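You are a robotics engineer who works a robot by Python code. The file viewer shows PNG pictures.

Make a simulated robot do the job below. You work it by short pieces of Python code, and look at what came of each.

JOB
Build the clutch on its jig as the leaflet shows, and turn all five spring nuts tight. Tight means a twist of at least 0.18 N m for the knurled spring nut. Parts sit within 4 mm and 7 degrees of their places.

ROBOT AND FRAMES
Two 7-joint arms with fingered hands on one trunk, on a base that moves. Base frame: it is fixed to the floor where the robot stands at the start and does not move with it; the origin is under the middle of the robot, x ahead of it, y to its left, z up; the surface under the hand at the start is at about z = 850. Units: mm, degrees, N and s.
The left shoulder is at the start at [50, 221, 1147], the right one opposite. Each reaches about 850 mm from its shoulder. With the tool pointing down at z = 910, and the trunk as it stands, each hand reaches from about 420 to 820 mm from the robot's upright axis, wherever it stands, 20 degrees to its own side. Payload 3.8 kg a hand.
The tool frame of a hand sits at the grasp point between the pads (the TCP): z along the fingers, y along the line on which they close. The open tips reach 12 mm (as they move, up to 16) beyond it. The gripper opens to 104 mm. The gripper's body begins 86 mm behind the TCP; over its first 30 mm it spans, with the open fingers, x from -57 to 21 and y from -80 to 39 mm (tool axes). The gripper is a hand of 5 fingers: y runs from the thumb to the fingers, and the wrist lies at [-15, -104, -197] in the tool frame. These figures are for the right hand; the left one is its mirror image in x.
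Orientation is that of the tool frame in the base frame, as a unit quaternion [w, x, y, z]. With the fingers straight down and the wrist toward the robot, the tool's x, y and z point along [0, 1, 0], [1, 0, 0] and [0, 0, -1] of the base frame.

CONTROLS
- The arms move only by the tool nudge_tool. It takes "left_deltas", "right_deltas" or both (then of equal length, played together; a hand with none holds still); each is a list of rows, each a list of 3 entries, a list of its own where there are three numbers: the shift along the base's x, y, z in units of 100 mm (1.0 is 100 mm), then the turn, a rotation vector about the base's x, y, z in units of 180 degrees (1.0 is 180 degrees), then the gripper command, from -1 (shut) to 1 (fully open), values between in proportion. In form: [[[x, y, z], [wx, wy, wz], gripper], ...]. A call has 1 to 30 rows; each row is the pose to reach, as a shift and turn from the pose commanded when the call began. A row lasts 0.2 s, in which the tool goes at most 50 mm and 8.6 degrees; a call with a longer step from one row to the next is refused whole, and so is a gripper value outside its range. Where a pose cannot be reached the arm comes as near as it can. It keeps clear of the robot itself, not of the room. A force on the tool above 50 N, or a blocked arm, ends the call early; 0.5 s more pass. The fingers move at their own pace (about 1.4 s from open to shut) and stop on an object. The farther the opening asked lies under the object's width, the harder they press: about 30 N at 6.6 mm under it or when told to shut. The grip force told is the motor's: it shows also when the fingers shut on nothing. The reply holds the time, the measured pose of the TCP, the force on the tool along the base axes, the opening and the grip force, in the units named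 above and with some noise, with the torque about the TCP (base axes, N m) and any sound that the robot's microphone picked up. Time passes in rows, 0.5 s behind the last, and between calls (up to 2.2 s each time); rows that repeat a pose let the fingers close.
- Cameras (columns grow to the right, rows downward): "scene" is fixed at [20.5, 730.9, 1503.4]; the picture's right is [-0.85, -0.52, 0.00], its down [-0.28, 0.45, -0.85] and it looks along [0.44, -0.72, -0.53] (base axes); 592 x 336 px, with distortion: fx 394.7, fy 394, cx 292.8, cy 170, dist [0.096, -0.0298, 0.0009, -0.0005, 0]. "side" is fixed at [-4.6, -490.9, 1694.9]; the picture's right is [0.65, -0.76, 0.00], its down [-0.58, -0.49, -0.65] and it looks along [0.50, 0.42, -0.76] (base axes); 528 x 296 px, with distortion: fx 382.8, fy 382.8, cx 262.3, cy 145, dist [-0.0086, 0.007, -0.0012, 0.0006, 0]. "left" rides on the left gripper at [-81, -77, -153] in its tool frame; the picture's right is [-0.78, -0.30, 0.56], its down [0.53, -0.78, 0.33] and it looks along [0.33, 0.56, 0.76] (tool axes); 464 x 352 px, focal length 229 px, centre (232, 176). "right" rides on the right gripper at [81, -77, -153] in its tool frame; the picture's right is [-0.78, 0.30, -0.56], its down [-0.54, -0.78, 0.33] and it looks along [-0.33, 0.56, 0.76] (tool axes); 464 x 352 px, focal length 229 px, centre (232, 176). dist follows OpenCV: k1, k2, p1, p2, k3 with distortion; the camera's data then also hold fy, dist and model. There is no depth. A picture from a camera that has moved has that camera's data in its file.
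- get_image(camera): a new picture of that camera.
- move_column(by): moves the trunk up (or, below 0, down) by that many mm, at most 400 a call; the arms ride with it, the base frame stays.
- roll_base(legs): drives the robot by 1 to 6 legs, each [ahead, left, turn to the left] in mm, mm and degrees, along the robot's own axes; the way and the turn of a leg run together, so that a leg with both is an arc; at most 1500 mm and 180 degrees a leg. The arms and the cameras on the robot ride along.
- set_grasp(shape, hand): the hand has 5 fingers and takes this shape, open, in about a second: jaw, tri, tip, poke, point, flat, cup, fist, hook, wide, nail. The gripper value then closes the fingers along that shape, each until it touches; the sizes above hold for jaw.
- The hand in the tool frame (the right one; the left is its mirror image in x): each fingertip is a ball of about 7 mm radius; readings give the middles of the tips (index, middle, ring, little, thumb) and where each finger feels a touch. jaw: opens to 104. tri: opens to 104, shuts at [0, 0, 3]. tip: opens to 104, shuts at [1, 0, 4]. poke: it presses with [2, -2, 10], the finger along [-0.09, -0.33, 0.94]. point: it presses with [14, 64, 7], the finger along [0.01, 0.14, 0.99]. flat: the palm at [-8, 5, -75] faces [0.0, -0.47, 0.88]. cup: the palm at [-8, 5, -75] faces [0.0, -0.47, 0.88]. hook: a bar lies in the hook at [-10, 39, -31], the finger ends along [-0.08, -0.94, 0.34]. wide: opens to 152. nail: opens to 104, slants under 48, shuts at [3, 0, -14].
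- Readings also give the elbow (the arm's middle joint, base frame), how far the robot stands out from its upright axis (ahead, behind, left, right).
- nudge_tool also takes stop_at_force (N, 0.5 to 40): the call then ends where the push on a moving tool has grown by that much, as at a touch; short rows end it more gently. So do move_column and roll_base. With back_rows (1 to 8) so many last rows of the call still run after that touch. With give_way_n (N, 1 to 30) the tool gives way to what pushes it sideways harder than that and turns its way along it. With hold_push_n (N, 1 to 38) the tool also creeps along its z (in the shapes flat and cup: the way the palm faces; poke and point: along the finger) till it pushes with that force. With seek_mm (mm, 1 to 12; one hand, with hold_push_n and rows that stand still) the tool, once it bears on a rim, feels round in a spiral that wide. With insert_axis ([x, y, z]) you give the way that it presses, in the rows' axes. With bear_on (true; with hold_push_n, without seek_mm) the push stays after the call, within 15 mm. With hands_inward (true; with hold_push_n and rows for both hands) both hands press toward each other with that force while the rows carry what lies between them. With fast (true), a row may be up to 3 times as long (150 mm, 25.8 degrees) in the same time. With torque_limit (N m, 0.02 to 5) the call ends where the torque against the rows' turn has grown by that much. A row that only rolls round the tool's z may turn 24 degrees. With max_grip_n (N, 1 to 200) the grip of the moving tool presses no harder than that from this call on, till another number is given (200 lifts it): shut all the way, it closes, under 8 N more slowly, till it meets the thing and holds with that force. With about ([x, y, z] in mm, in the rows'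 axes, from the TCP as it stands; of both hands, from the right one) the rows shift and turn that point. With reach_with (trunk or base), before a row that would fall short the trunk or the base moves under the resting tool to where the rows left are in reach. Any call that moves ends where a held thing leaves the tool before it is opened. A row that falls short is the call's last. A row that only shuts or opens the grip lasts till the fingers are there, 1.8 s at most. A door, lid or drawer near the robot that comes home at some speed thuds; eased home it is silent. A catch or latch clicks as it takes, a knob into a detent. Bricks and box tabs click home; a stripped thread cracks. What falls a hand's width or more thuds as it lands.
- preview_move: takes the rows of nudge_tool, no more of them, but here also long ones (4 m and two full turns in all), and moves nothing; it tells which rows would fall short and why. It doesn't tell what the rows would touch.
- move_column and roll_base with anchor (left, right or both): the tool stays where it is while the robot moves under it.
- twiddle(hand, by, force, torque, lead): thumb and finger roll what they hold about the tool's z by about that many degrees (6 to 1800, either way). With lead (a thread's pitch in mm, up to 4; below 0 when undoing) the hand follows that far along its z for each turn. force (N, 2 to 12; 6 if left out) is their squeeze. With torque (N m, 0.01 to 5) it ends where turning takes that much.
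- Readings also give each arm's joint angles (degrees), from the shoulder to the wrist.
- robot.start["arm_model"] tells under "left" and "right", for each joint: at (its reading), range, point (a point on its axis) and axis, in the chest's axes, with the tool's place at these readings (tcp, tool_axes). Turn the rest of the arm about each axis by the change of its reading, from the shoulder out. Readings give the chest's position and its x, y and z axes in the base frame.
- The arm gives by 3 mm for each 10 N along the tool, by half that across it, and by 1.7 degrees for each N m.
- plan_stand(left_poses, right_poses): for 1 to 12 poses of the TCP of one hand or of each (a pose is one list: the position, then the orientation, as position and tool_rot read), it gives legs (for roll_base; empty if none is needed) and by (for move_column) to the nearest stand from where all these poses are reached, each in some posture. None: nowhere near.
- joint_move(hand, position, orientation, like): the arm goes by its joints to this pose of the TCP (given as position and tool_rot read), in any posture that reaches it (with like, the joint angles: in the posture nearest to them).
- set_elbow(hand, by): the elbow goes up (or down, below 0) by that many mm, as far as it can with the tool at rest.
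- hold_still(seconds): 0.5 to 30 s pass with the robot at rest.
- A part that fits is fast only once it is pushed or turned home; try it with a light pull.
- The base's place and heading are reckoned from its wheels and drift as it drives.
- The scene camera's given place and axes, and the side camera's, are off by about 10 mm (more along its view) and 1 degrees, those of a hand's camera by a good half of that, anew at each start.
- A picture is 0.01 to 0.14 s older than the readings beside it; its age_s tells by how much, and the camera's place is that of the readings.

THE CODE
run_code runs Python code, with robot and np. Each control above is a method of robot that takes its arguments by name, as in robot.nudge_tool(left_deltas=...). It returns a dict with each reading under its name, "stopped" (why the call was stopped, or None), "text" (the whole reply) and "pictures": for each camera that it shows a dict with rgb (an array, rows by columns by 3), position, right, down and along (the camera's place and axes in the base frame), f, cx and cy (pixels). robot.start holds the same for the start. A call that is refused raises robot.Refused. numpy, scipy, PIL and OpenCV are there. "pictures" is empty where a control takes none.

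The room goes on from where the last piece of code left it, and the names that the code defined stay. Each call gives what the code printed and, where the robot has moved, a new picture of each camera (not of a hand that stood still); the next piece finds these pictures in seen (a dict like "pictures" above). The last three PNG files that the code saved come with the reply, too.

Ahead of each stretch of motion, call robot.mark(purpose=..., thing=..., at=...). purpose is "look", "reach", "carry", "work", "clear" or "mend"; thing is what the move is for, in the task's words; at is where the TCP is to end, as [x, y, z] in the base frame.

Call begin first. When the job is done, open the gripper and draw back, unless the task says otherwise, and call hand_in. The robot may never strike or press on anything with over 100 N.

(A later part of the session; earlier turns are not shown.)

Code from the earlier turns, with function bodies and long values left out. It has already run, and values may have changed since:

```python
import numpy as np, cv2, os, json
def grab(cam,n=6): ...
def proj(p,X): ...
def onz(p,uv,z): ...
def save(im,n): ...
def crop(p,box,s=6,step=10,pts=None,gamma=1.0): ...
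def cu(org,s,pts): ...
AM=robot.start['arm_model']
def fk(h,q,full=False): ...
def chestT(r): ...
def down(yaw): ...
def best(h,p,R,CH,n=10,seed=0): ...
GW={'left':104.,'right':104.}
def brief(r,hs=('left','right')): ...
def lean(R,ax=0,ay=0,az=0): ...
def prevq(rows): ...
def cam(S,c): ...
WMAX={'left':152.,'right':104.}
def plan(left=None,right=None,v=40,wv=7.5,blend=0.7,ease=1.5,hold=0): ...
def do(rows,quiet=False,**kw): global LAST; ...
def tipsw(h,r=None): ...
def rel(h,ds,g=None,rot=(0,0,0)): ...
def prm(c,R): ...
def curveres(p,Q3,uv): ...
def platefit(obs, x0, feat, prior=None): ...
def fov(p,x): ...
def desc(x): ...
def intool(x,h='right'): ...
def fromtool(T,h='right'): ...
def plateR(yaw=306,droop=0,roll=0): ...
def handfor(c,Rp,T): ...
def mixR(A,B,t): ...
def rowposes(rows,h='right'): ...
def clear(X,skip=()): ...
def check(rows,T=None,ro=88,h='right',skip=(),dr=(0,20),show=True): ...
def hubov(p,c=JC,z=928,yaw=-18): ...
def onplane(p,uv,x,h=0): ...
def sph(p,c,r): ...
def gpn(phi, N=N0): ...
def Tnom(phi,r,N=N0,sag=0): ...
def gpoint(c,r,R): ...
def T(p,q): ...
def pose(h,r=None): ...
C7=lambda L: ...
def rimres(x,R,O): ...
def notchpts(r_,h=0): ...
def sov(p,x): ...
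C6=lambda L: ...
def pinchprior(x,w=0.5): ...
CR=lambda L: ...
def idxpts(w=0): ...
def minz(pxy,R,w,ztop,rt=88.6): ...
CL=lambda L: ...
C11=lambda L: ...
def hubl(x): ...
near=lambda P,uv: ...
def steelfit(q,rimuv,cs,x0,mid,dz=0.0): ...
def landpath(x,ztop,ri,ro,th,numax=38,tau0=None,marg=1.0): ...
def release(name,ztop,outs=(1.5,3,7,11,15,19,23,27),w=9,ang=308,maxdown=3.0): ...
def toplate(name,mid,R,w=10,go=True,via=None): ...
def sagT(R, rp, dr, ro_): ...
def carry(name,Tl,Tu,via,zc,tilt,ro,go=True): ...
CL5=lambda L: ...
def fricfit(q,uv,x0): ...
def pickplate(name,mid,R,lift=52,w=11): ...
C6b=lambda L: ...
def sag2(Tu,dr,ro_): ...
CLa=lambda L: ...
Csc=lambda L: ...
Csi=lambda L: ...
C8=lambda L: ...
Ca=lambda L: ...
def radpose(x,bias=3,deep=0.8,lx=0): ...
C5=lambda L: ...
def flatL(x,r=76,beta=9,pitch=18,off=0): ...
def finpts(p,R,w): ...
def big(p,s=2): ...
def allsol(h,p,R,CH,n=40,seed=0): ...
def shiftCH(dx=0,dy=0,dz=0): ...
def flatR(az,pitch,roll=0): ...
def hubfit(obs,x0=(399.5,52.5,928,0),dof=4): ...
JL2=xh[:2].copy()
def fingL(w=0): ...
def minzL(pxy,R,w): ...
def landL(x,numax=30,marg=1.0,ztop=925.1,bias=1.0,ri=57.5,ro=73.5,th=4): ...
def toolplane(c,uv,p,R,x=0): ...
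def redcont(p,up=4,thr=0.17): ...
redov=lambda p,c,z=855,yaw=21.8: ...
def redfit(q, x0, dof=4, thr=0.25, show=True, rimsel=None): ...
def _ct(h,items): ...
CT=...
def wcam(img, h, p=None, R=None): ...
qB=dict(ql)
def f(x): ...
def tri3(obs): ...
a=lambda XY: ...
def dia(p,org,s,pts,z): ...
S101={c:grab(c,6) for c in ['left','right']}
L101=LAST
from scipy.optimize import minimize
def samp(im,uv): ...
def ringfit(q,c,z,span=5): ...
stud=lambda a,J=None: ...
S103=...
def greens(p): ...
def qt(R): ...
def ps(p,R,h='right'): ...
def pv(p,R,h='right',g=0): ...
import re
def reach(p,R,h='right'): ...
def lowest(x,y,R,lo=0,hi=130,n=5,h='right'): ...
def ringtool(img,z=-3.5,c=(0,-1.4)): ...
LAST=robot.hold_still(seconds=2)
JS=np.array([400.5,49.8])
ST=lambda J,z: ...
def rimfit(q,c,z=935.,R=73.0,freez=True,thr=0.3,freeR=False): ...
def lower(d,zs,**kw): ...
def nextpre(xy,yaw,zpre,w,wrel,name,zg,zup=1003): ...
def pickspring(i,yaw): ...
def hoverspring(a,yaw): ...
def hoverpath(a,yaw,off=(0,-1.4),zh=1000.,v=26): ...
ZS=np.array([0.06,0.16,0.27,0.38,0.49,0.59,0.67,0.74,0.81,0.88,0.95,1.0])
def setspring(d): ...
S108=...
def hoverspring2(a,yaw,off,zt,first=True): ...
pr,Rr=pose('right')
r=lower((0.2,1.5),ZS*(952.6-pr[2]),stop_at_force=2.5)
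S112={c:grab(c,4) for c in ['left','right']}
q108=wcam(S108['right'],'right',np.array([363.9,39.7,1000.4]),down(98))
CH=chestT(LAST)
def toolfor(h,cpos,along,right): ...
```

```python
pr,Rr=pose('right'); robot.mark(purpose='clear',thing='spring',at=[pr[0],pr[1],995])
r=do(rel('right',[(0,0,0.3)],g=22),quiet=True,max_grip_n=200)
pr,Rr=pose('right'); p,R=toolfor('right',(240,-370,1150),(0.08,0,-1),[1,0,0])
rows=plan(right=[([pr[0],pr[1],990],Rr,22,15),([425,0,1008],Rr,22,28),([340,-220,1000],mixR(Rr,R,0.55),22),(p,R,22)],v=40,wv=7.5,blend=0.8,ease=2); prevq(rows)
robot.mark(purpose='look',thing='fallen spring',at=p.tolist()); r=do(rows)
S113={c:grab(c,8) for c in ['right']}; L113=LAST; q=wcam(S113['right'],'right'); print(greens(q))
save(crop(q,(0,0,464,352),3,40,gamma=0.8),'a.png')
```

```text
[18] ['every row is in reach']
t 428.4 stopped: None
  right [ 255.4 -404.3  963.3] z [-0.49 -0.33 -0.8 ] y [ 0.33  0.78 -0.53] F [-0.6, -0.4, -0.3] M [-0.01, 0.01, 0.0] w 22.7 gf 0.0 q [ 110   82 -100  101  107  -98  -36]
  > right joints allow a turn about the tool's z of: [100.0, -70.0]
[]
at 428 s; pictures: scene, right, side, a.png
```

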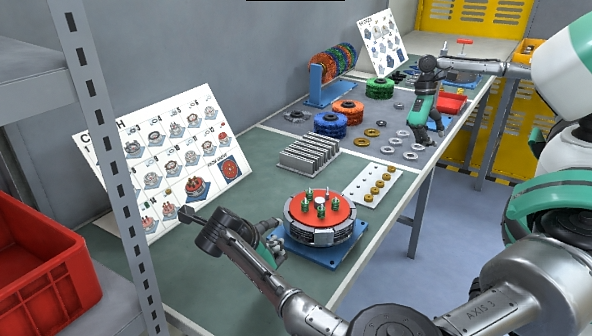

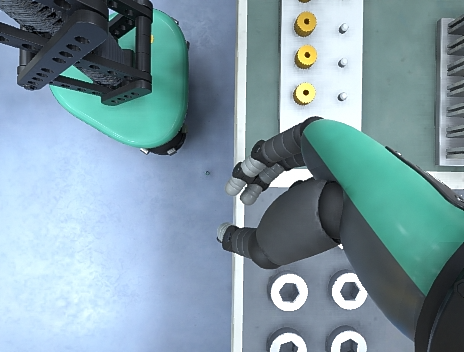

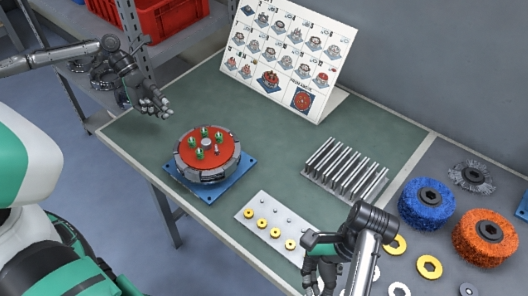

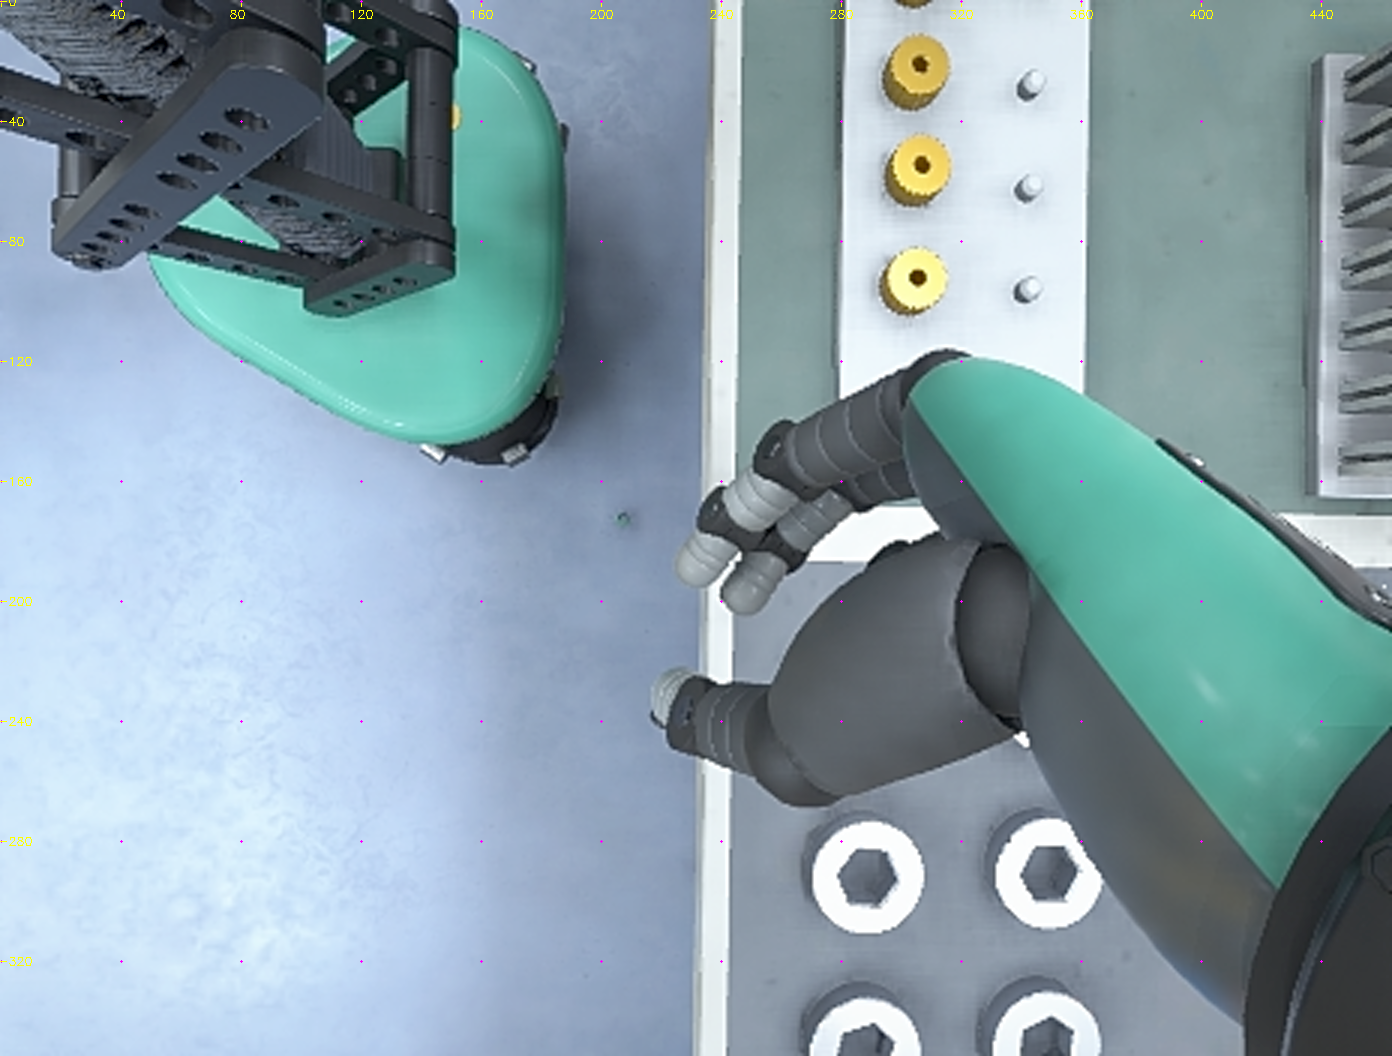

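```python
save(crop(q,(192,157,224,189),28,4),'a.png')
FS=onz(q,np.array([[207.2,172.6]]),10)[0]; print(FS)
for uv in ((188,90),(186,133),(172,153),(145,152),(110,135),(70,112),(50,85)):
    print(uv,[np.round(onz(q,np.array([uv],float),z)[0,:2]).tolist() for z in (80,200,280)])
print(LAST['robot x, y, heading'])
qs=cam({'scene':grab('scene',8)},'scene'); print(proj(qs,FS[None]))
for c_,uv in (('scene',(410.5,258)),('scene',(478,190)),('side',(177,248))):
    print(c_,uv,np.round(onz(cam(S103,c_),np.array([uv],float),0)))
```

```text
[ 195.89 -367.98   10.  ]
(188, 90) [[105.0, 9.0], [120.0, -34.0], [130.0, -63.0]]
(186, 133) [[99.0, -188.0], [115.0, -209.0], [125.0, -223.0]]
(172, 153) [[37.0, -281.0], [60.0, -292.0], [75.0, -299.0]]
(145, 152) [[-84.0, -280.0], [-47.0, -290.0], [-23.0, -298.0]]
(110, 135) [[-238.0, -207.0], [-184.0, -226.0], [-148.0, -239.0]]
(70, 112) [[-411.0, -110.0], [-338.0, -140.0], [-289.0, -160.0]]
(50, 85) [[-497.0, 6.0], [-414.0, -37.0], [-358.0, -66.0]]
[-104.3, 2.3, -0.4]
[[406.02 352.31]]
scene (410.5, 258) [[ 356. -913.    0.]]
scene (478, 190) [[  198. -1777.     0.]]
side (177, 248) [[352. 356.   0.]]
at 428 s; pictures: a.png
```

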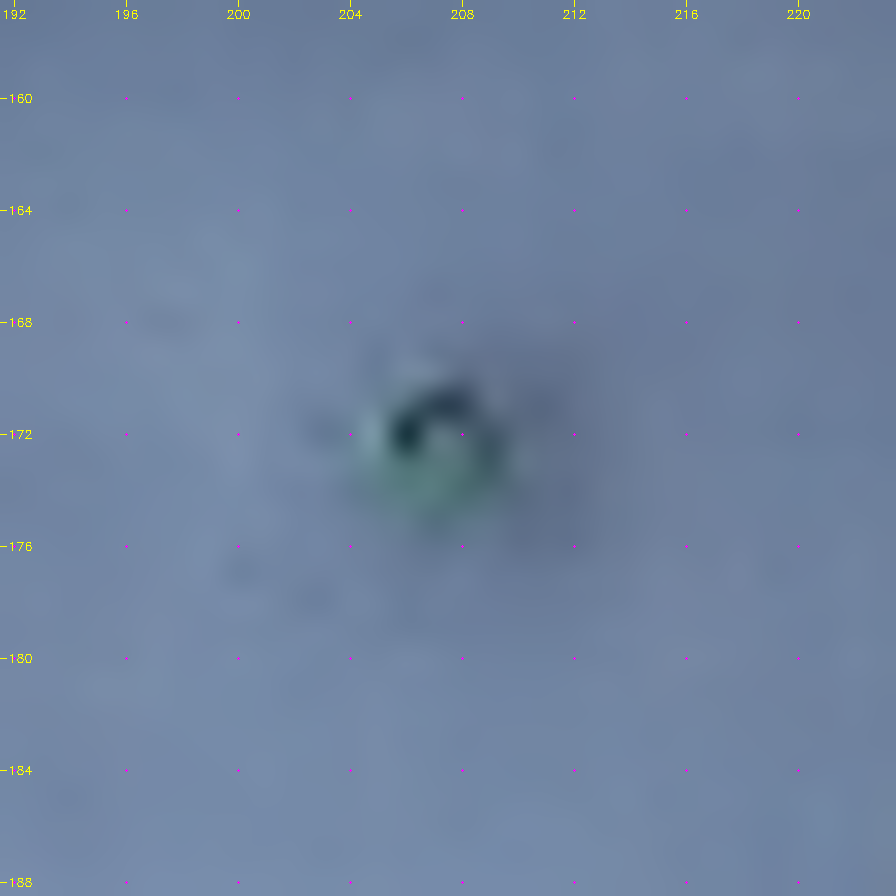

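```python
robot.mark(purpose='mend',thing='fallen spring',at=[196,-368,60])
LAST=robot.roll_base(legs=[[-300,0,0]]); brief(LAST); print(LAST['robot x, y, heading'],LAST['trunk travel left (down, up)'])
if LAST['stopped'] is None:
    LAST=robot.move_column(by=-235); brief(LAST); print(LAST['text'])
```

```text
t 430.9 stopped: None
  left [113.2 214.7 968.6] z [-0.   -0.99 -0.17] y [ 0.    0.17 -0.99] F [-0.5, -0.3, 0.8] M [0.02, 0.0, 0.04] w 27.4 gf 0.0 q [ 90  68 -88  88 130 -72 102]
  right [ -43.8 -402.6  964.8] z [-0.49 -0.33 -0.8 ] y [ 0.34  0.78 -0.53] F [-0.6, 0.6, 0.3] M [0.0, 0.0, 0.02] w 22.7 gf 0.1 q [ 110   82 -100  101  107  -98  -36]
[-404.4, -0.4, -0.5] [-230.0, 226.0]
t 434.2 stopped: None
  left [114.2 214.7 740.7] z [-0.   -0.99 -0.17] y [ 0.    0.17 -0.99] F [0.3, -0.1, 0.2] M [0.02, 0.01, -0.01] w 27.4 gf 0.2 q [ 70  87 -36 114 128 -75 112]
  right [ -42.8 -401.8  735.6] z [-0.49 -0.33 -0.81] y [ 0.33  0.78 -0.52] F [0.5, -0.8, -0.4] M [-0.02, 0.01, -0.01] w 22.7 gf 0.1 q [ 82 106 -43 121 119 -99 -36]
  > right hand out of reach, approached as far as the arm can: row 1
clock: 434.2
left_position: [114.2, 214.7, 740.7]
left_tool_rot: [0.001, 0.002, 0.764, -0.645]
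left_force: [0.3, -0.1, 0.2]
left_moment: [0.02, 0.01, -0.01]
left_width: 27.4
left_grasp_force: 0.2
left_shape: tri
left_fingertips: [[-8.7, 22.5, 4.1], [7.8, 22.0, 4.2], [25.2, -7.5, -56.1], [36.2, -7.8, -63.0], [0.4, -23.3, 3.2]]
left_joint angles: [69.9, 86.6, -36.0, 114.2, 128.1, -75.0, 112.2]
left_elbow: [-205.8, 512.7, 853.9]
right_position: [-42.8, -401.8, 735.6]
right_tool_rot: [-0.21, 0.234, 0.921, -0.231]
right_force: [0.5, -0.8, -0.4]
right_moment: [-0.02, 0.01, -0.01]
right_width: 22.7
right_grasp_force: 0.1
right_shape: tri
right_fingertips: [[8.8, 18.6, 4.3], [-8.6, 17.9, 4.3], [-24.9, -7.1, -55.8], [-37.1, -6.9, -62.1], [-0.1, -18.3, 3.0]]
right_joint angles: [81.8, 106.4, -42.8, 120.9, 118.9, -99.0, -35.6]
right_elbow: [-288.2, -508.7, 925.0]
right hand out of reach, approached as far as the arm can: row 1
trunk travel left (down, up): [0.0, 456.0]
robot x, y, heading: [-404.1, -0.4, -0.5]
stands out: [549.0, 360.0, 577.0, 575.0]
chest position: [-283.3, -0.2, 888.3]
chest axes: [[0.8569, -0.0048, -0.5154], [0.0056, 1.0, 0.0], [0.5154, -0.0029, 0.8569]]
at 434 s; pictures: scene, right, left, side
```

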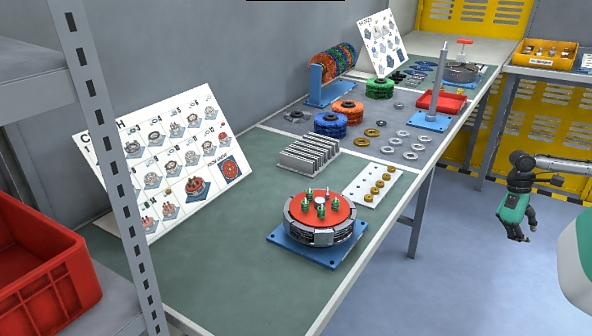

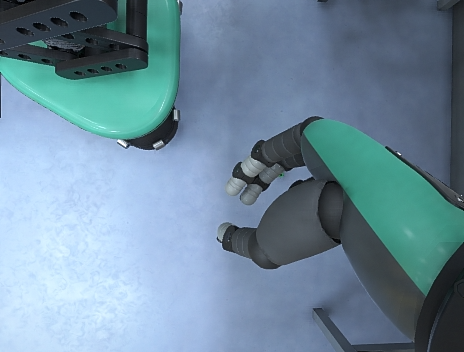

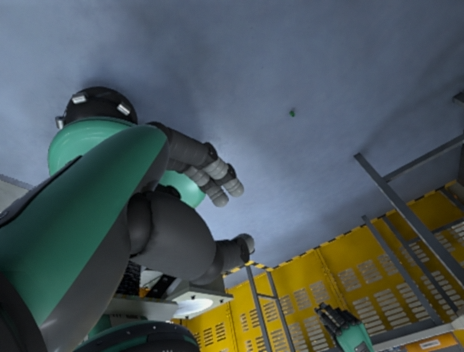

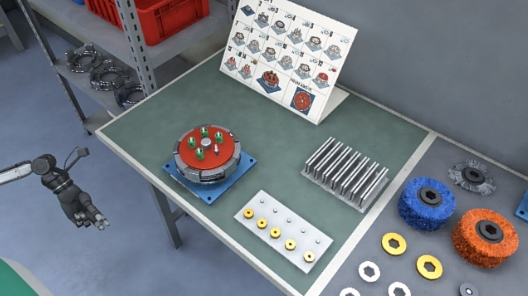

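```python
S114={c:grab(c,10) for c in ['left','right']}; L114=LAST
ql=wcam(S114['left'],'left'); q=wcam(S114['right'],'right')
save(np.hstack([crop(ql,(278,99,306,127),24,4,gamma=0.8),crop(q,(268,160,296,188),24,4,gamma=0.8)]),'a.png')
print(onz(ql,np.array([[292,113.5]]),11),onz(q,np.array([[282.5,174.]]),11))
CH=chestT(LAST); AX=np.array(LAST['robot x, y, heading'][:2])
def maxreach(tp,h='right'):
    rg=np.array(AM[h]['range']); sh=np.array(AM[h]['point'][1])
    def f(x):
        E,pts,ax=fk(h,np.r_[0,0,0,x],True); return -np.linalg.norm(E[:3,:3]@tp+E[:3,3]-sh)
    s=min((minimize(f,[10,a,b,c],bounds=rg[3:]) for a in(-90,0,90) for b in(-20,20) for c in(-90,0,90)),key=lambda s:s.fun); return round(-s.fun,1),np.round(s.x)
for nm,tp in (('tcp',[0,0,0]),('index shut',[0,15,4]),('thumb shut',[0,-15,3]),('point',[14,64,0]),('flat',[0,106,-19])): print(nm,maxreach(np.array(tp,float)))
print(CH@np.r_[AM['right']['point'][1],1]-np.r_[AX,0,0])
```

```text
[[ 202.85 -368.94   11.  ]] [[ 208.41 -365.79   11.  ]]
tcp (np.float64(846.6), array([ 11.,  91.,   9., -55.]))
index shut (np.float64(857.4), array([ 11.,  91.,   5., -75.]))
thumb shut (np.float64(842.7), array([ 11.,  98.,  13., -39.]))
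point (np.float64(883.9), array([  11.,   92.,    5., -164.]))
flat (np.float64(899.1), array([  11., -126.,   15., -148.]))
[ 153.68 -220.99  868.01    1.  ]
at 434 s; pictures: a.png
```

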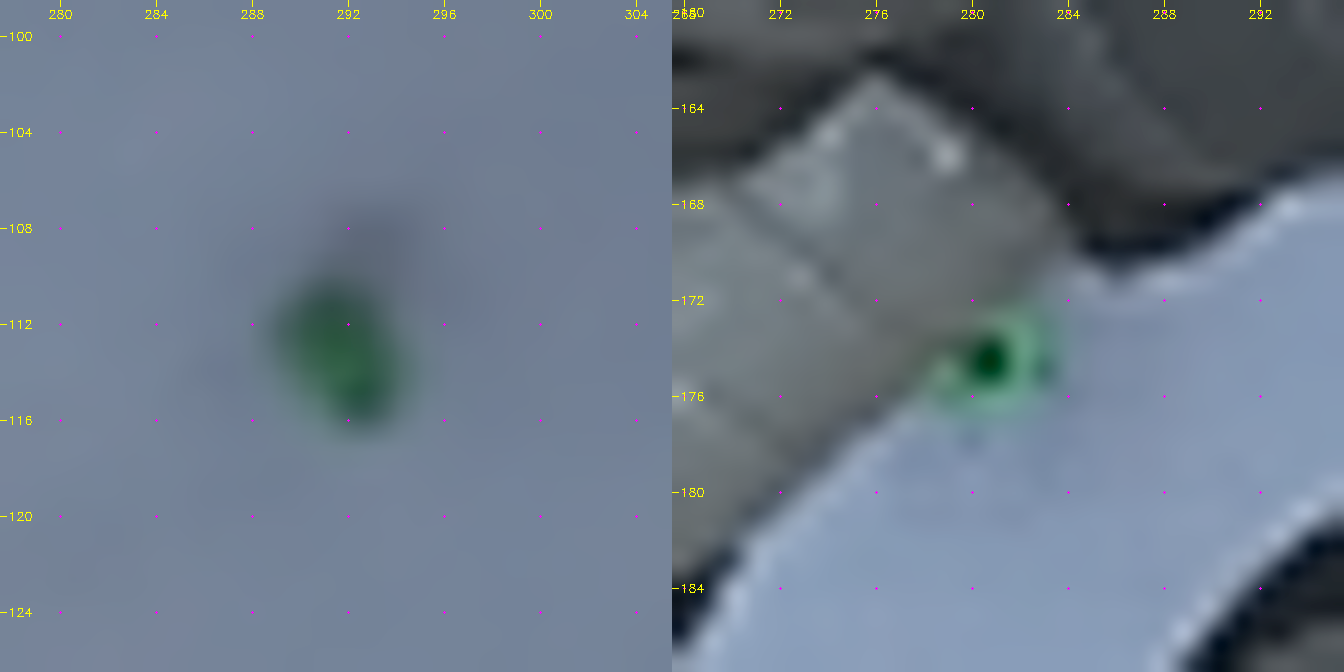

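```python
LAST=robot.set_grasp(shape='flat',hand='right'); GW['right']=104; print(LAST['text'])
S115={c:grab(c,6) for c in ['right','scene','left']}; L115=LAST
q=wcam(S115['right'],'right')
save(crop(q,(200,40,440,300),4,20,pts=proj(q,tipsw('right'))),'a.png')
save(crop(S115['scene'],(480,140,592,260),8,20,pts=proj(cam(S115,'scene'),tipsw('right'))),'b.png')
```

```text
clock: 435.1
left_position: [114.9, 213.9, 738.1]
left_tool_rot: [-0.001, 0.002, 0.765, -0.645]
left_force: [0.1, -0.5, 0.4]
left_moment: [0.06, 0.02, -0.03]
left_width: 27.4
left_grasp_force: 0.0
left_shape: tri
left_fingertips: [[-8.7, 22.5, 4.1], [7.8, 22.0, 4.2], [25.2, -7.5, -56.1], [36.2, -7.8, -63.0], [0.4, -23.3, 3.2]]
left_joint angles: [69.8, 86.4, -36.2, 114.1, 128.1, -75.0, 112.1]
left_elbow: [-204.3, 512.5, 854.2]
right_position: [-43.2, -402.1, 734.1]
right_tool_rot: [-0.208, 0.236, 0.92, -0.234]
right_force: [0.0, 1.5, 0.6]
right_moment: [-0.02, -0.01, 0.01]
right_width: 96.1
right_grasp_force: 0.1
right_shape: flat
right_fingertips: [[12.1, 93.5, -21.9], [-10.1, 99.1, -12.1], [-32.2, 88.9, -15.7], [-55.5, 67.5, -28.1], [45.5, 54.1, -47.1]]
right_joint angles: [81.7, 106.3, -42.8, 121.2, 118.4, -98.8, -35.4]
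right_elbow: [-288.0, -506.7, 924.4]
trunk travel left (down, up): [0.0, 456.0]
robot x, y, heading: [-404.0, -0.4, -0.5]
stands out: [549.0, 360.0, 577.0, 575.0]
chest position: [-283.1, -0.2, 888.2]
chest axes: [[0.8569, -0.0048, -0.5155], [0.0056, 1.0, 0.0], [0.5155, -0.0029, 0.8569]]
at 435 s; pictures: scene, right, side, a.png, b.png
```

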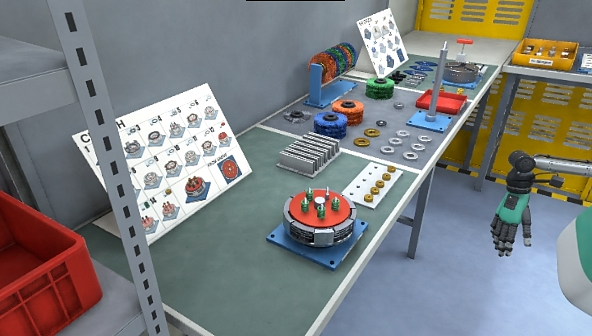

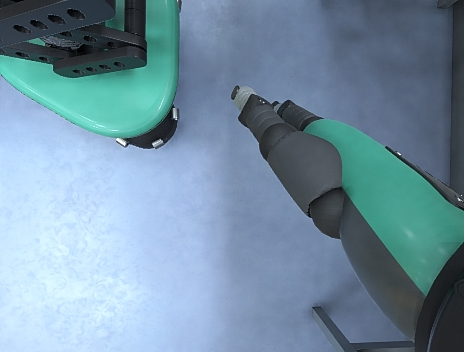

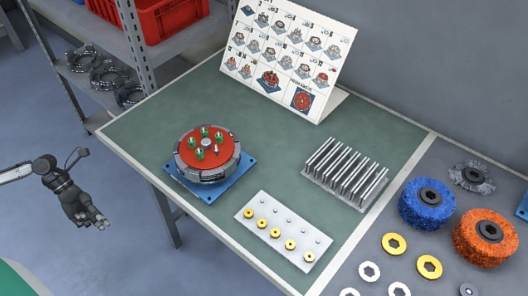

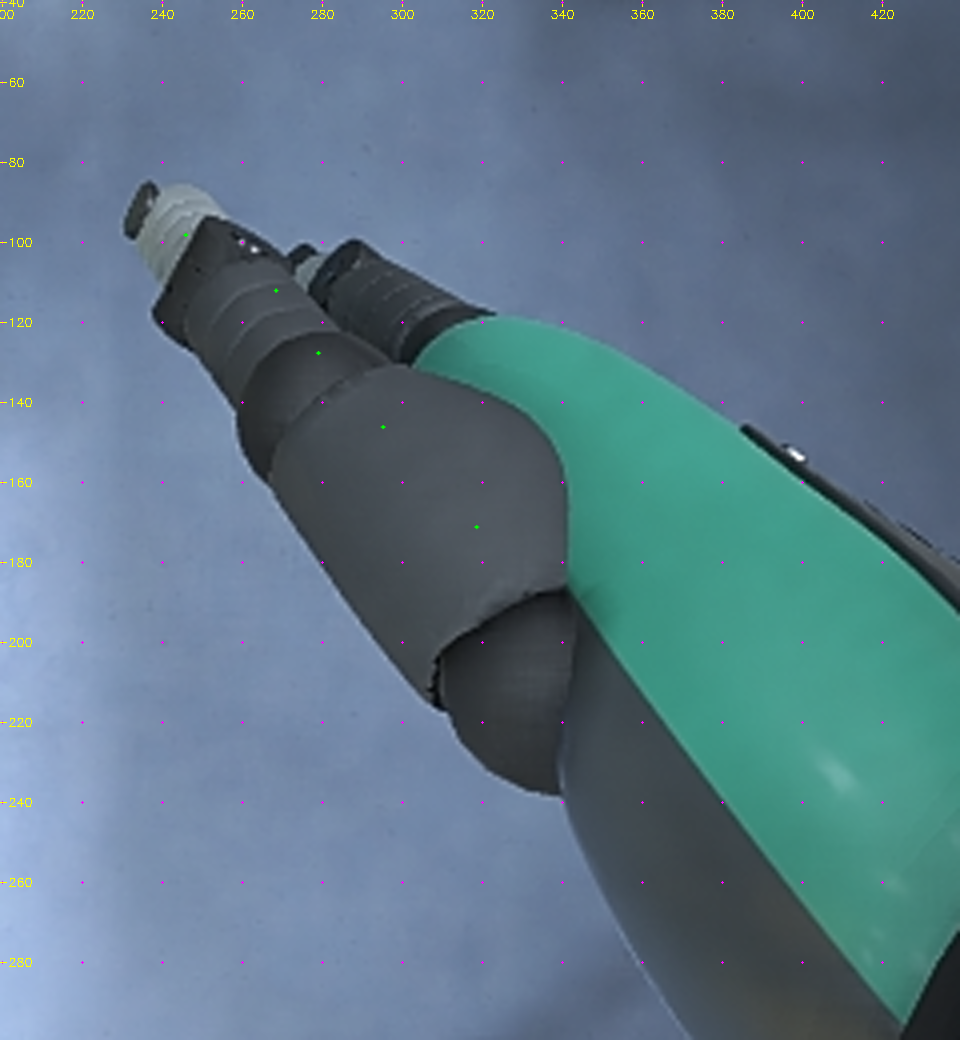

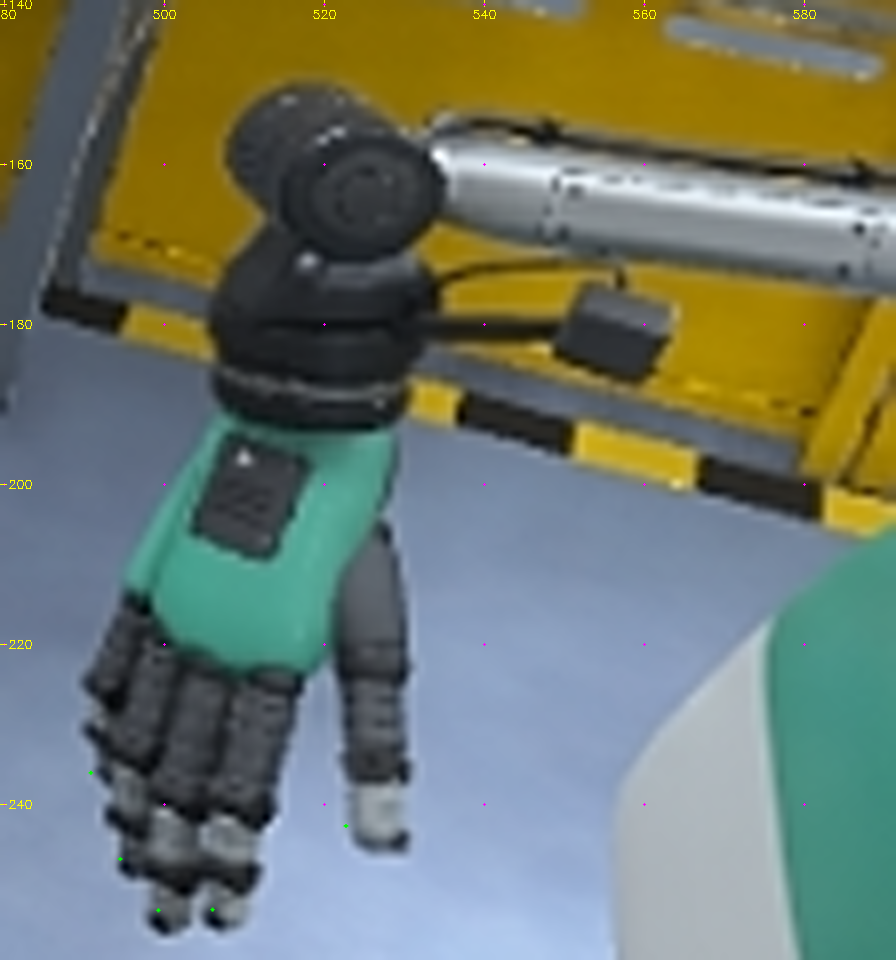

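```python
LAST=robot.set_grasp(shape='wide',hand='right'); print(WMAX, LAST['right_fingertips'],LAST['right_width'])
WMAX['right']=152; GW['right']=152
S116={c:grab(c,6) for c in ['right','scene','left']}; L116=LAST
q=wcam(S116['right'],'right')
save(crop(q,(220,80,340,200),9,10,pts=proj(q,tipsw('right'))),'a.png')
ql=wcam(S116['left'],'left')
save(np.hstack([crop(S116['scene'],(480,170,560,260),9,20,pts=proj(cam(S116,'scene'),tipsw('right'))),crop(ql,(290,262,380,352),9,20,pts=proj(ql,tipsw('right')))]),'b.png')
```

```text
{'left': 104.0, 'right': 104.0} [[5.6, 82.8, -15.6], [-10.9, 82.8, -13.4], [-26.5, 83.8, -17.1], [-46.9, 77.0, -38.2], [10.6, -75.7, -8.6]] 128.3
at 436 s; pictures: scene, right, side, a.png, b.png
```

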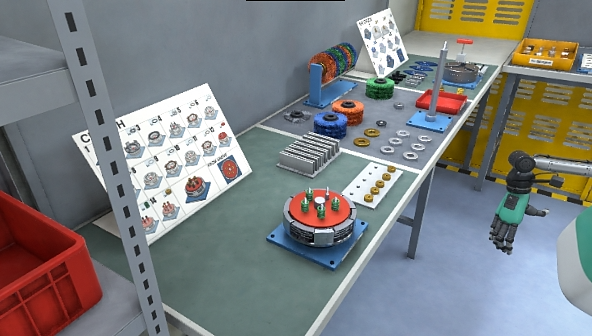

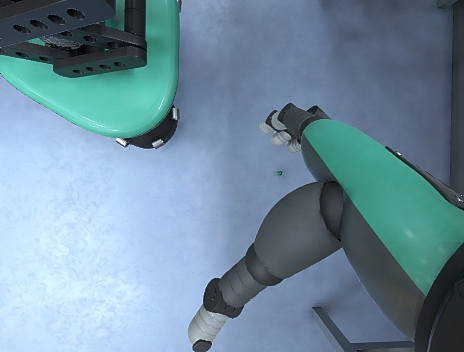

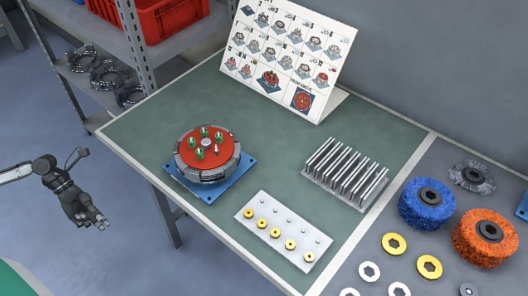

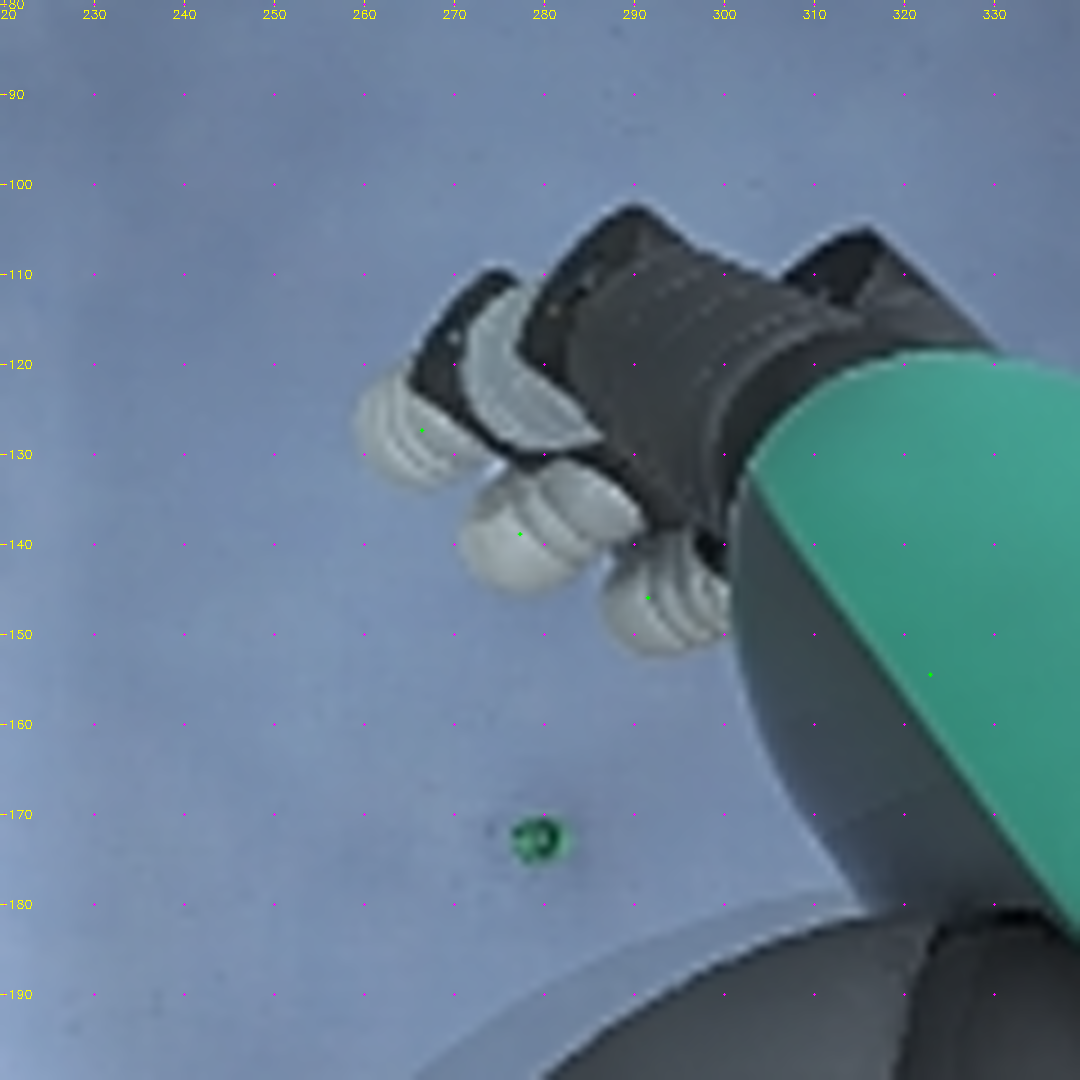

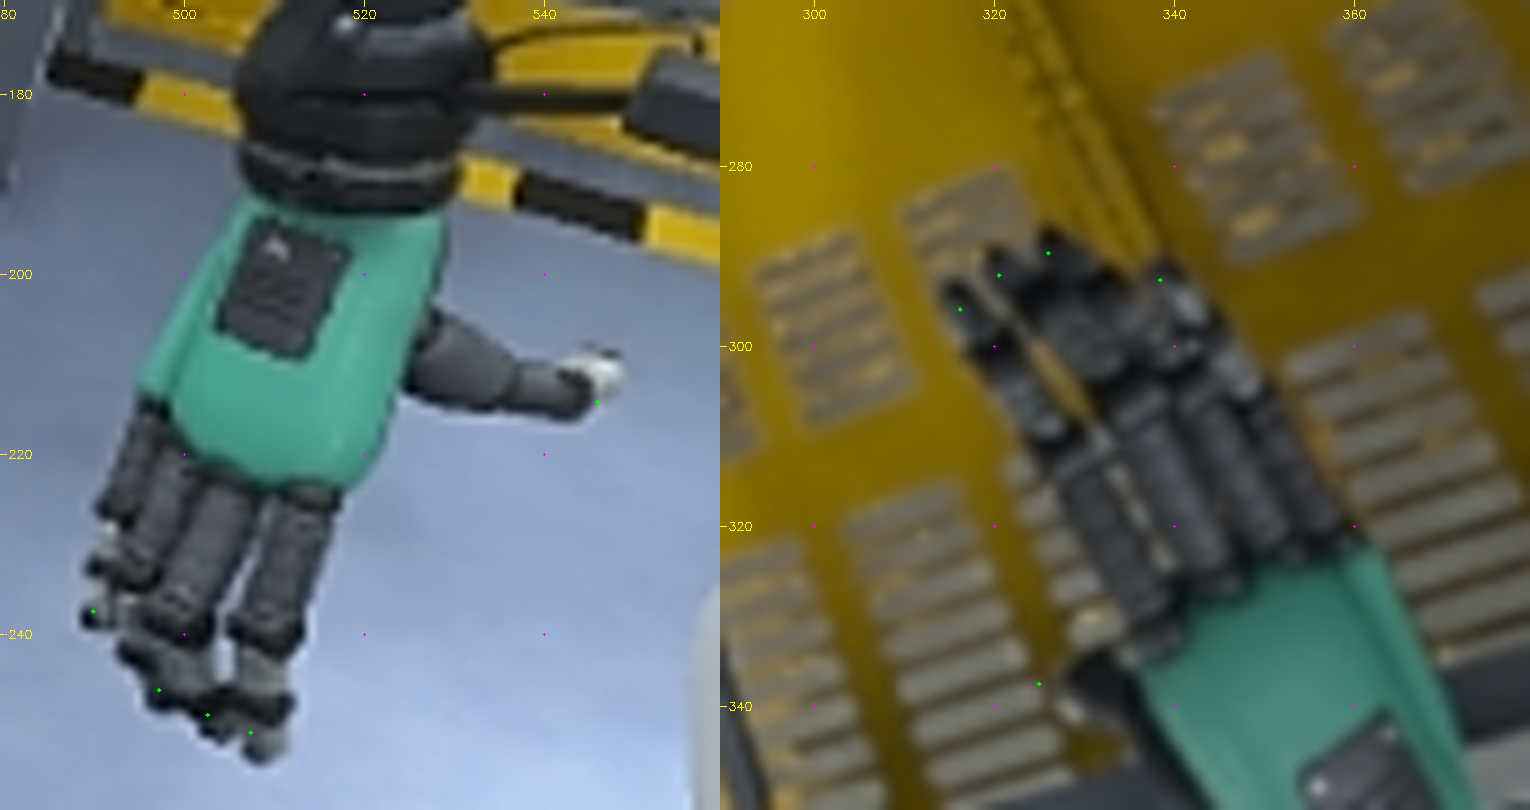

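```python
qt_=wcam(S116['right'],'right',np.zeros(3),np.eye(3))
for nm,uv,x in (('tip',(265.8,127.3),5.6),('dip cap',(270,117),12.5),('pip cap',(282,113),13.5)):
    print(nm,np.round(toolplane(qt_,uv,np.zeros(3),np.eye(3),x)[0],1))
qt2=wcam(S101['right'],'right',np.zeros(3),np.eye(3))
for nm,XY,x in (('tip w32',(709,190),0),('dip cap',(752,70),7)):
    print(nm,np.round(toolplane(qt2,cu((140,160),7,[XY])[0],np.zeros(3),np.eye(3),x)[0],1))
# the base's outline and height, from two views of the right camera
qa=wcam(S113['right'],'right',*pose('right',L113)); qb=wcam(S114['right'],'right',*pose('right',L114))
qb2=dict(qb); qb2['position']=qb['position']+np.r_[np.array(L113['robot x, y, heading'][:2])-L114['robot x, y, heading'][:2],0]
save(np.hstack([crop(qa,(110,90,200,170),8,10),crop(qb,(100,80,190,160),8,10)]),'a.png'); print(qa['position'],qb2['position'])
ql=wcam(S114['left'],'left',*pose('left',L114)); save(crop(ql,(30,70,230,230),5,10,gamma=0.7),'b.png')
```

```text
tip [  5.6  83.5 -14.6]
dip cap [ 12.5  80.5 -28.6]
pip cap [ 13.5  69.7 -46.9]
tip w32 [ 0.  24.8  4.1]
dip cap [ 7.  33.1 -9.8]
[ 240.15 -375.91 1144.27] [ 241.92 -371.34  916.68]
at 436 s; pictures: a.png, b.png
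```

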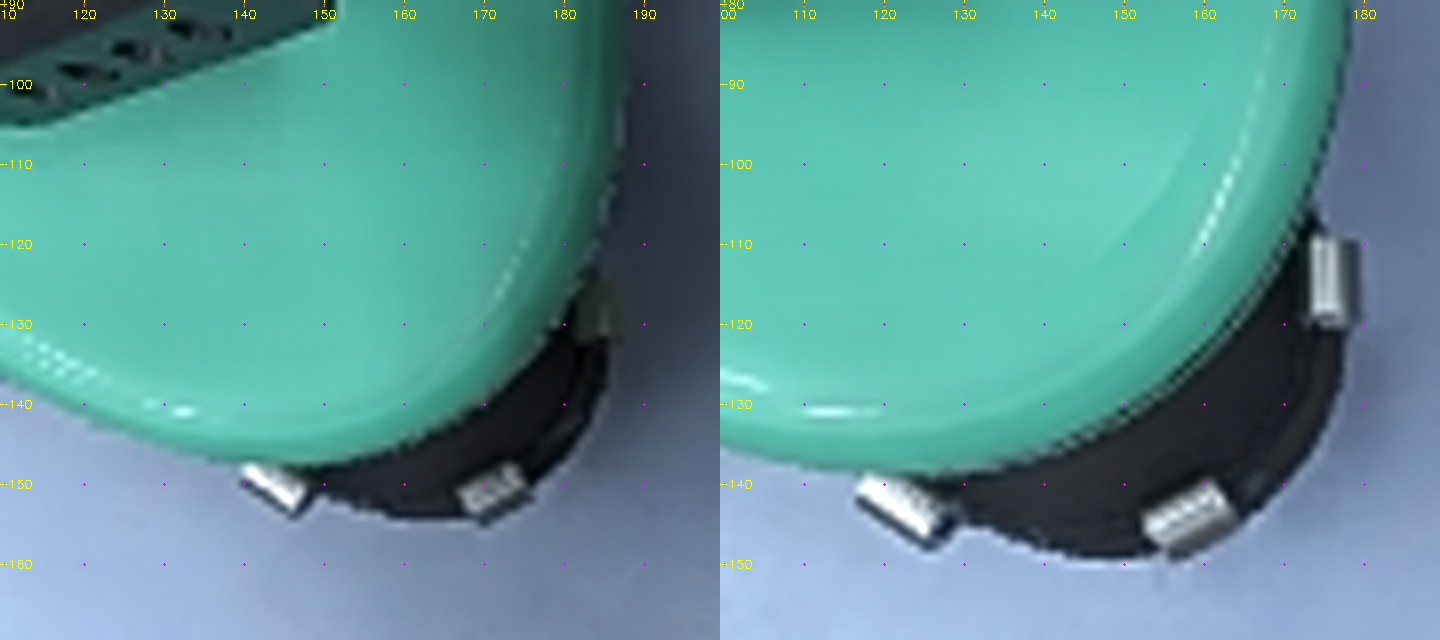

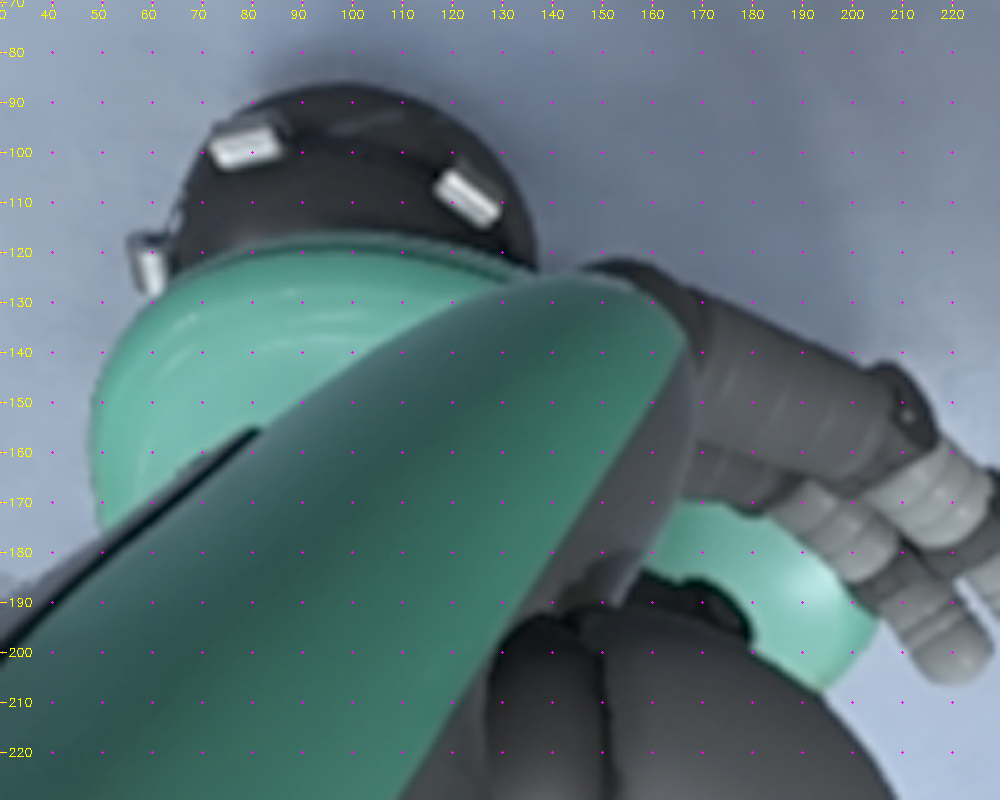

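```python
A0=np.array(L113['robot x, y, heading'][:2])
X,res=tri3([(qa,np.array([[171,151.3]])),(qb2,np.array([[158.3,144.5]]))]); print('bump',np.round(X-np.r_[A0,0]),res)
X,res=tri3([(qa,np.array([[143.8,150.3]])),(qb2,np.array([[122.5,143]]))]); print('bump',np.round(X-np.r_[A0,0]),res)
ea=cu((110,90),8,[(625,20),(618,150),(598,255),(545,345),(455,415),(340,460),(240,460),(120,430),(10,392)]); eb=cu((100,80),8,[(630,20),(612,130),(575,240),(500,345),(390,430),(270,468),(150,472),(10,445)])
for z in (150,200,250,300):
    print(z,np.round(onz(qa,ea,z)[:,:2]-A0).astype(int).tolist()); print('   ',np.round(onz(qb2,eb,z)[:,:2]-A0).astype(int).tolist())
# left camera: the left corner
ql2=dict(ql); ql2['position']=ql['position']+np.r_[A0-L114['robot x, y, heading'][:2],0]
el=cu((30,70),5,[(90,430),(110,340),(180,265),(330,232),(450,240),(535,270)])
for z in (150,200,250,300): print('L',z,np.round(onz(ql2,el,z)[:,:2]-A0).astype(int).tolist())
print('wheel foot',np.round(onz(ql2,cu((30,70),5,[(340,85),(450,110),(520,190),(230,125)]),0)[:,:2]-A0).tolist(),np.round(onz(qb2,cu((100,80),8,[(622,360),(560,490),(400,560)]),0)[:,:2]-A0).tolist())
```

```text
bump [ 152. -279.  149.] [[0.6, -0.9], [-0.7, 1.1]]
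bump [  36. -276.  142.] [[0.4, -1.0], [-0.5, 1.3]]
150 [[217, -27], [214, -97], [204, -153], [177, -202], [130, -241], [71, -266], [19, -268], [-43, -253], [-99, -235]]
    [[217, -67], [210, -113], [196, -159], [166, -203], [122, -239], [75, -256], [27, -258], [-28, -249]]
200 [[223, -45], [221, -111], [211, -165], [185, -211], [141, -248], [84, -272], [35, -273], [-24, -260], [-77, -242]]
    [[226, -87], [219, -130], [206, -173], [178, -214], [137, -248], [92, -263], [48, -266], [-3, -257]]
250 [[230, -62], [227, -125], [218, -176], [194, -220], [152, -255], [98, -278], [51, -279], [-4, -266], [-55, -249]]
    [[234, -107], [228, -147], [216, -187], [190, -225], [151, -257], [110, -271], [69, -273], [21, -265]]
300 [[236, -80], [234, -139], [226, -187], [202, -229], [163, -262], [112, -283], [68, -284], [15, -272], [-32, -256]]
    [[242, -127], [237, -164], [225, -201], [201, -236], [166, -265], [128, -279], [90, -281], [46, -273]]
L 150 [[-105, 238], [-26, 262], [53, 259], [132, 213], [175, 161], [192, 112]]
L 200 [[-54, 246], [19, 268], [92, 266], [165, 222], [205, 175], [221, 129]]
L 250 [[-4, 253], [64, 274], [132, 272], [199, 232], [236, 188], [250, 146]]
L 300 [[47, 261], [109, 280], [171, 278], [232, 242], [266, 202], [279, 163]]
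wheel foot [[138.0, 238.0], [173.0, 180.0], [154.0, 111.0], [62.0, 271.0]] [[190.0, -175.0], [161.0, -240.0], [84.0, -276.0]]
at 436 s; pictures: none, as the robot has not moved
```

```python
CH=chestT(LAST); AX=np.array(LAST['robot x, y, heading'][:2]); SH=(CH@np.r_[AM['right']['point'][1],1])[:3]
def wristR():
    E,pts,ax=fk('right',np.array([0,0,0,20,0,0,0.]),True); return E[:3,:3].T@(pts[5]-E[:3,3]),np.linalg.norm(pts[5]-pts[1])
print(wristR())
def okhere(p,R,h='right'):
    t=pv(p,R,h)[0]; return ('every row is in reach' in t) or ('posture' in t and 'no clear posture' not in t and 'trunk' not in t and 'base' not in t.split('with reach_with')[0]),t
for z in (60,45,35,25):
    print(z,okhere([*(AX+[215,-275]),z],lean(down(50),ax=26)))
```

```text
(array([ -14.95, -104.43, -197.24]), np.float64(620.9430760127766))
60 (True, 'every row is in reach')
45 (True, 'every row is in reach')
35 (True, 'every row is in reach')
25 (False, 'right hand would fall short: row 1 (row 1: the arm is stretched; short by 6.0 mm and 0.0 degrees; no clear posture reaches the last pose from here; with reach_with the robot looks for a place from which the rows are in reach)')
at 436 s; pictures: scene, side
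```

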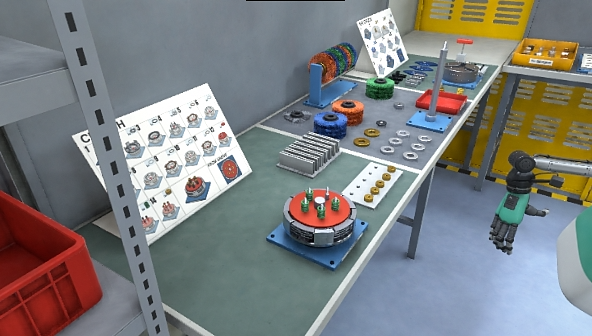

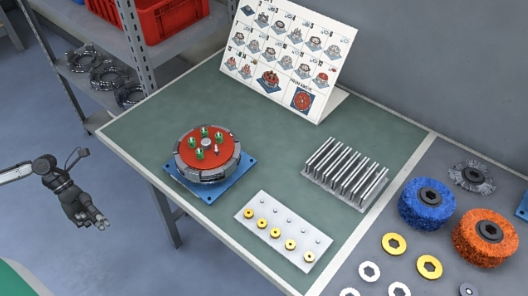

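```python
qs=cam(S103,'scene'); qd=cam(S103,'side'); C103=chestT(L101)
X,res=tri3([(qs,np.array([[533,68.]])),(qd,np.array([[63,160.]]))]); print('nose',np.round(X),res); Xc=np.linalg.inv(C103)@np.r_[X,1]; print('in chest',np.round(Xc),'bowed, from axis',np.round((CH@Xc)[:3]-np.r_[AX,0]))
X,res=tri3([(qs,np.array([[567,120.]])),(qd,np.array([[35,200.]]))]); print('chin?',np.round(X),res); Xc=np.linalg.inv(C103)@np.r_[X,1]; print('in chest',np.round(Xc),'bowed, from axis',np.round((CH@Xc)[:3]-np.r_[AX,0]))
TP=np.array([14,64,0.])
def ptpose(tip,phi,lam,roll=0):
    R=lean(lean(down(phi),ax=lam),ay=roll); return np.array(tip,float)-R@TP,R
def short(p,R,h='right'):
    t=pv(p,R,h)[0]
    if 'every row' in t: return 0
    m=re.search(r'row 1: (.*?); short by ([\d.]+)',t); return (m.group(1)[:22],float(m.group(2))) if m else t
for rel_,phi in (((285,-315),-45),((270,-300),-45),((300,-280),-20),((310,-255),0),((255,-320),-60),((260,-290),20),((250,-290),60)):
    print(rel_,phi,[short(*ptpose([*(AX+rel_),5],phi,lam)) for lam in (16,20,24)])
print(np.round(ptpose([0,0,0],0,20)[1]@[0.01,0.14,0.99],2))
```

```text
nose [  61.  -72. 1295.] [[-0.5, -0.1], [-0.5, 0.4]]
in chest [138. -72. 158.   1.] bowed, from axis [320. -72. 952.]
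chin? [  -2.  -38. 1227.] [[-6.6, -1.2], [-6.1, 3.8]]
in chest [ 84. -38.  82.   1.] bowed, from axis [235. -38. 915.]
(285, -315) -45 [('the arm would meet the', 22.0), 0, 0]
(270, -300) -45 [('the arm would meet the', 105.0), ('the arm would meet the', 93.0), ('the arm would meet the', 79.0)]
(300, -280) -20 [('the arm is stretched', 9.0), ('the arm is stretched', 6.0), 0]
(310, -255) 0 [('the arm is stretched', 20.0), ('the arm is stretched', 8.0), 0]
(255, -320) -60 [('the arm would meet the', 109.0), ('the arm would meet the', 94.0), ('the arm would meet the', 79.0)]
(260, -290) 20 [('the arm is stretched', 21.0), ('the arm is stretched', 13.0), ('the arm is stretched', 7.0)]
(250, -290) 60 [('the arm is stretched', 37.0), ('the arm is stretched', 26.0), ('joint 3 at its end (1 ', 18.0)]
[-0.21  0.01 -0.98]
at 436 s; pictures: scene, side
```

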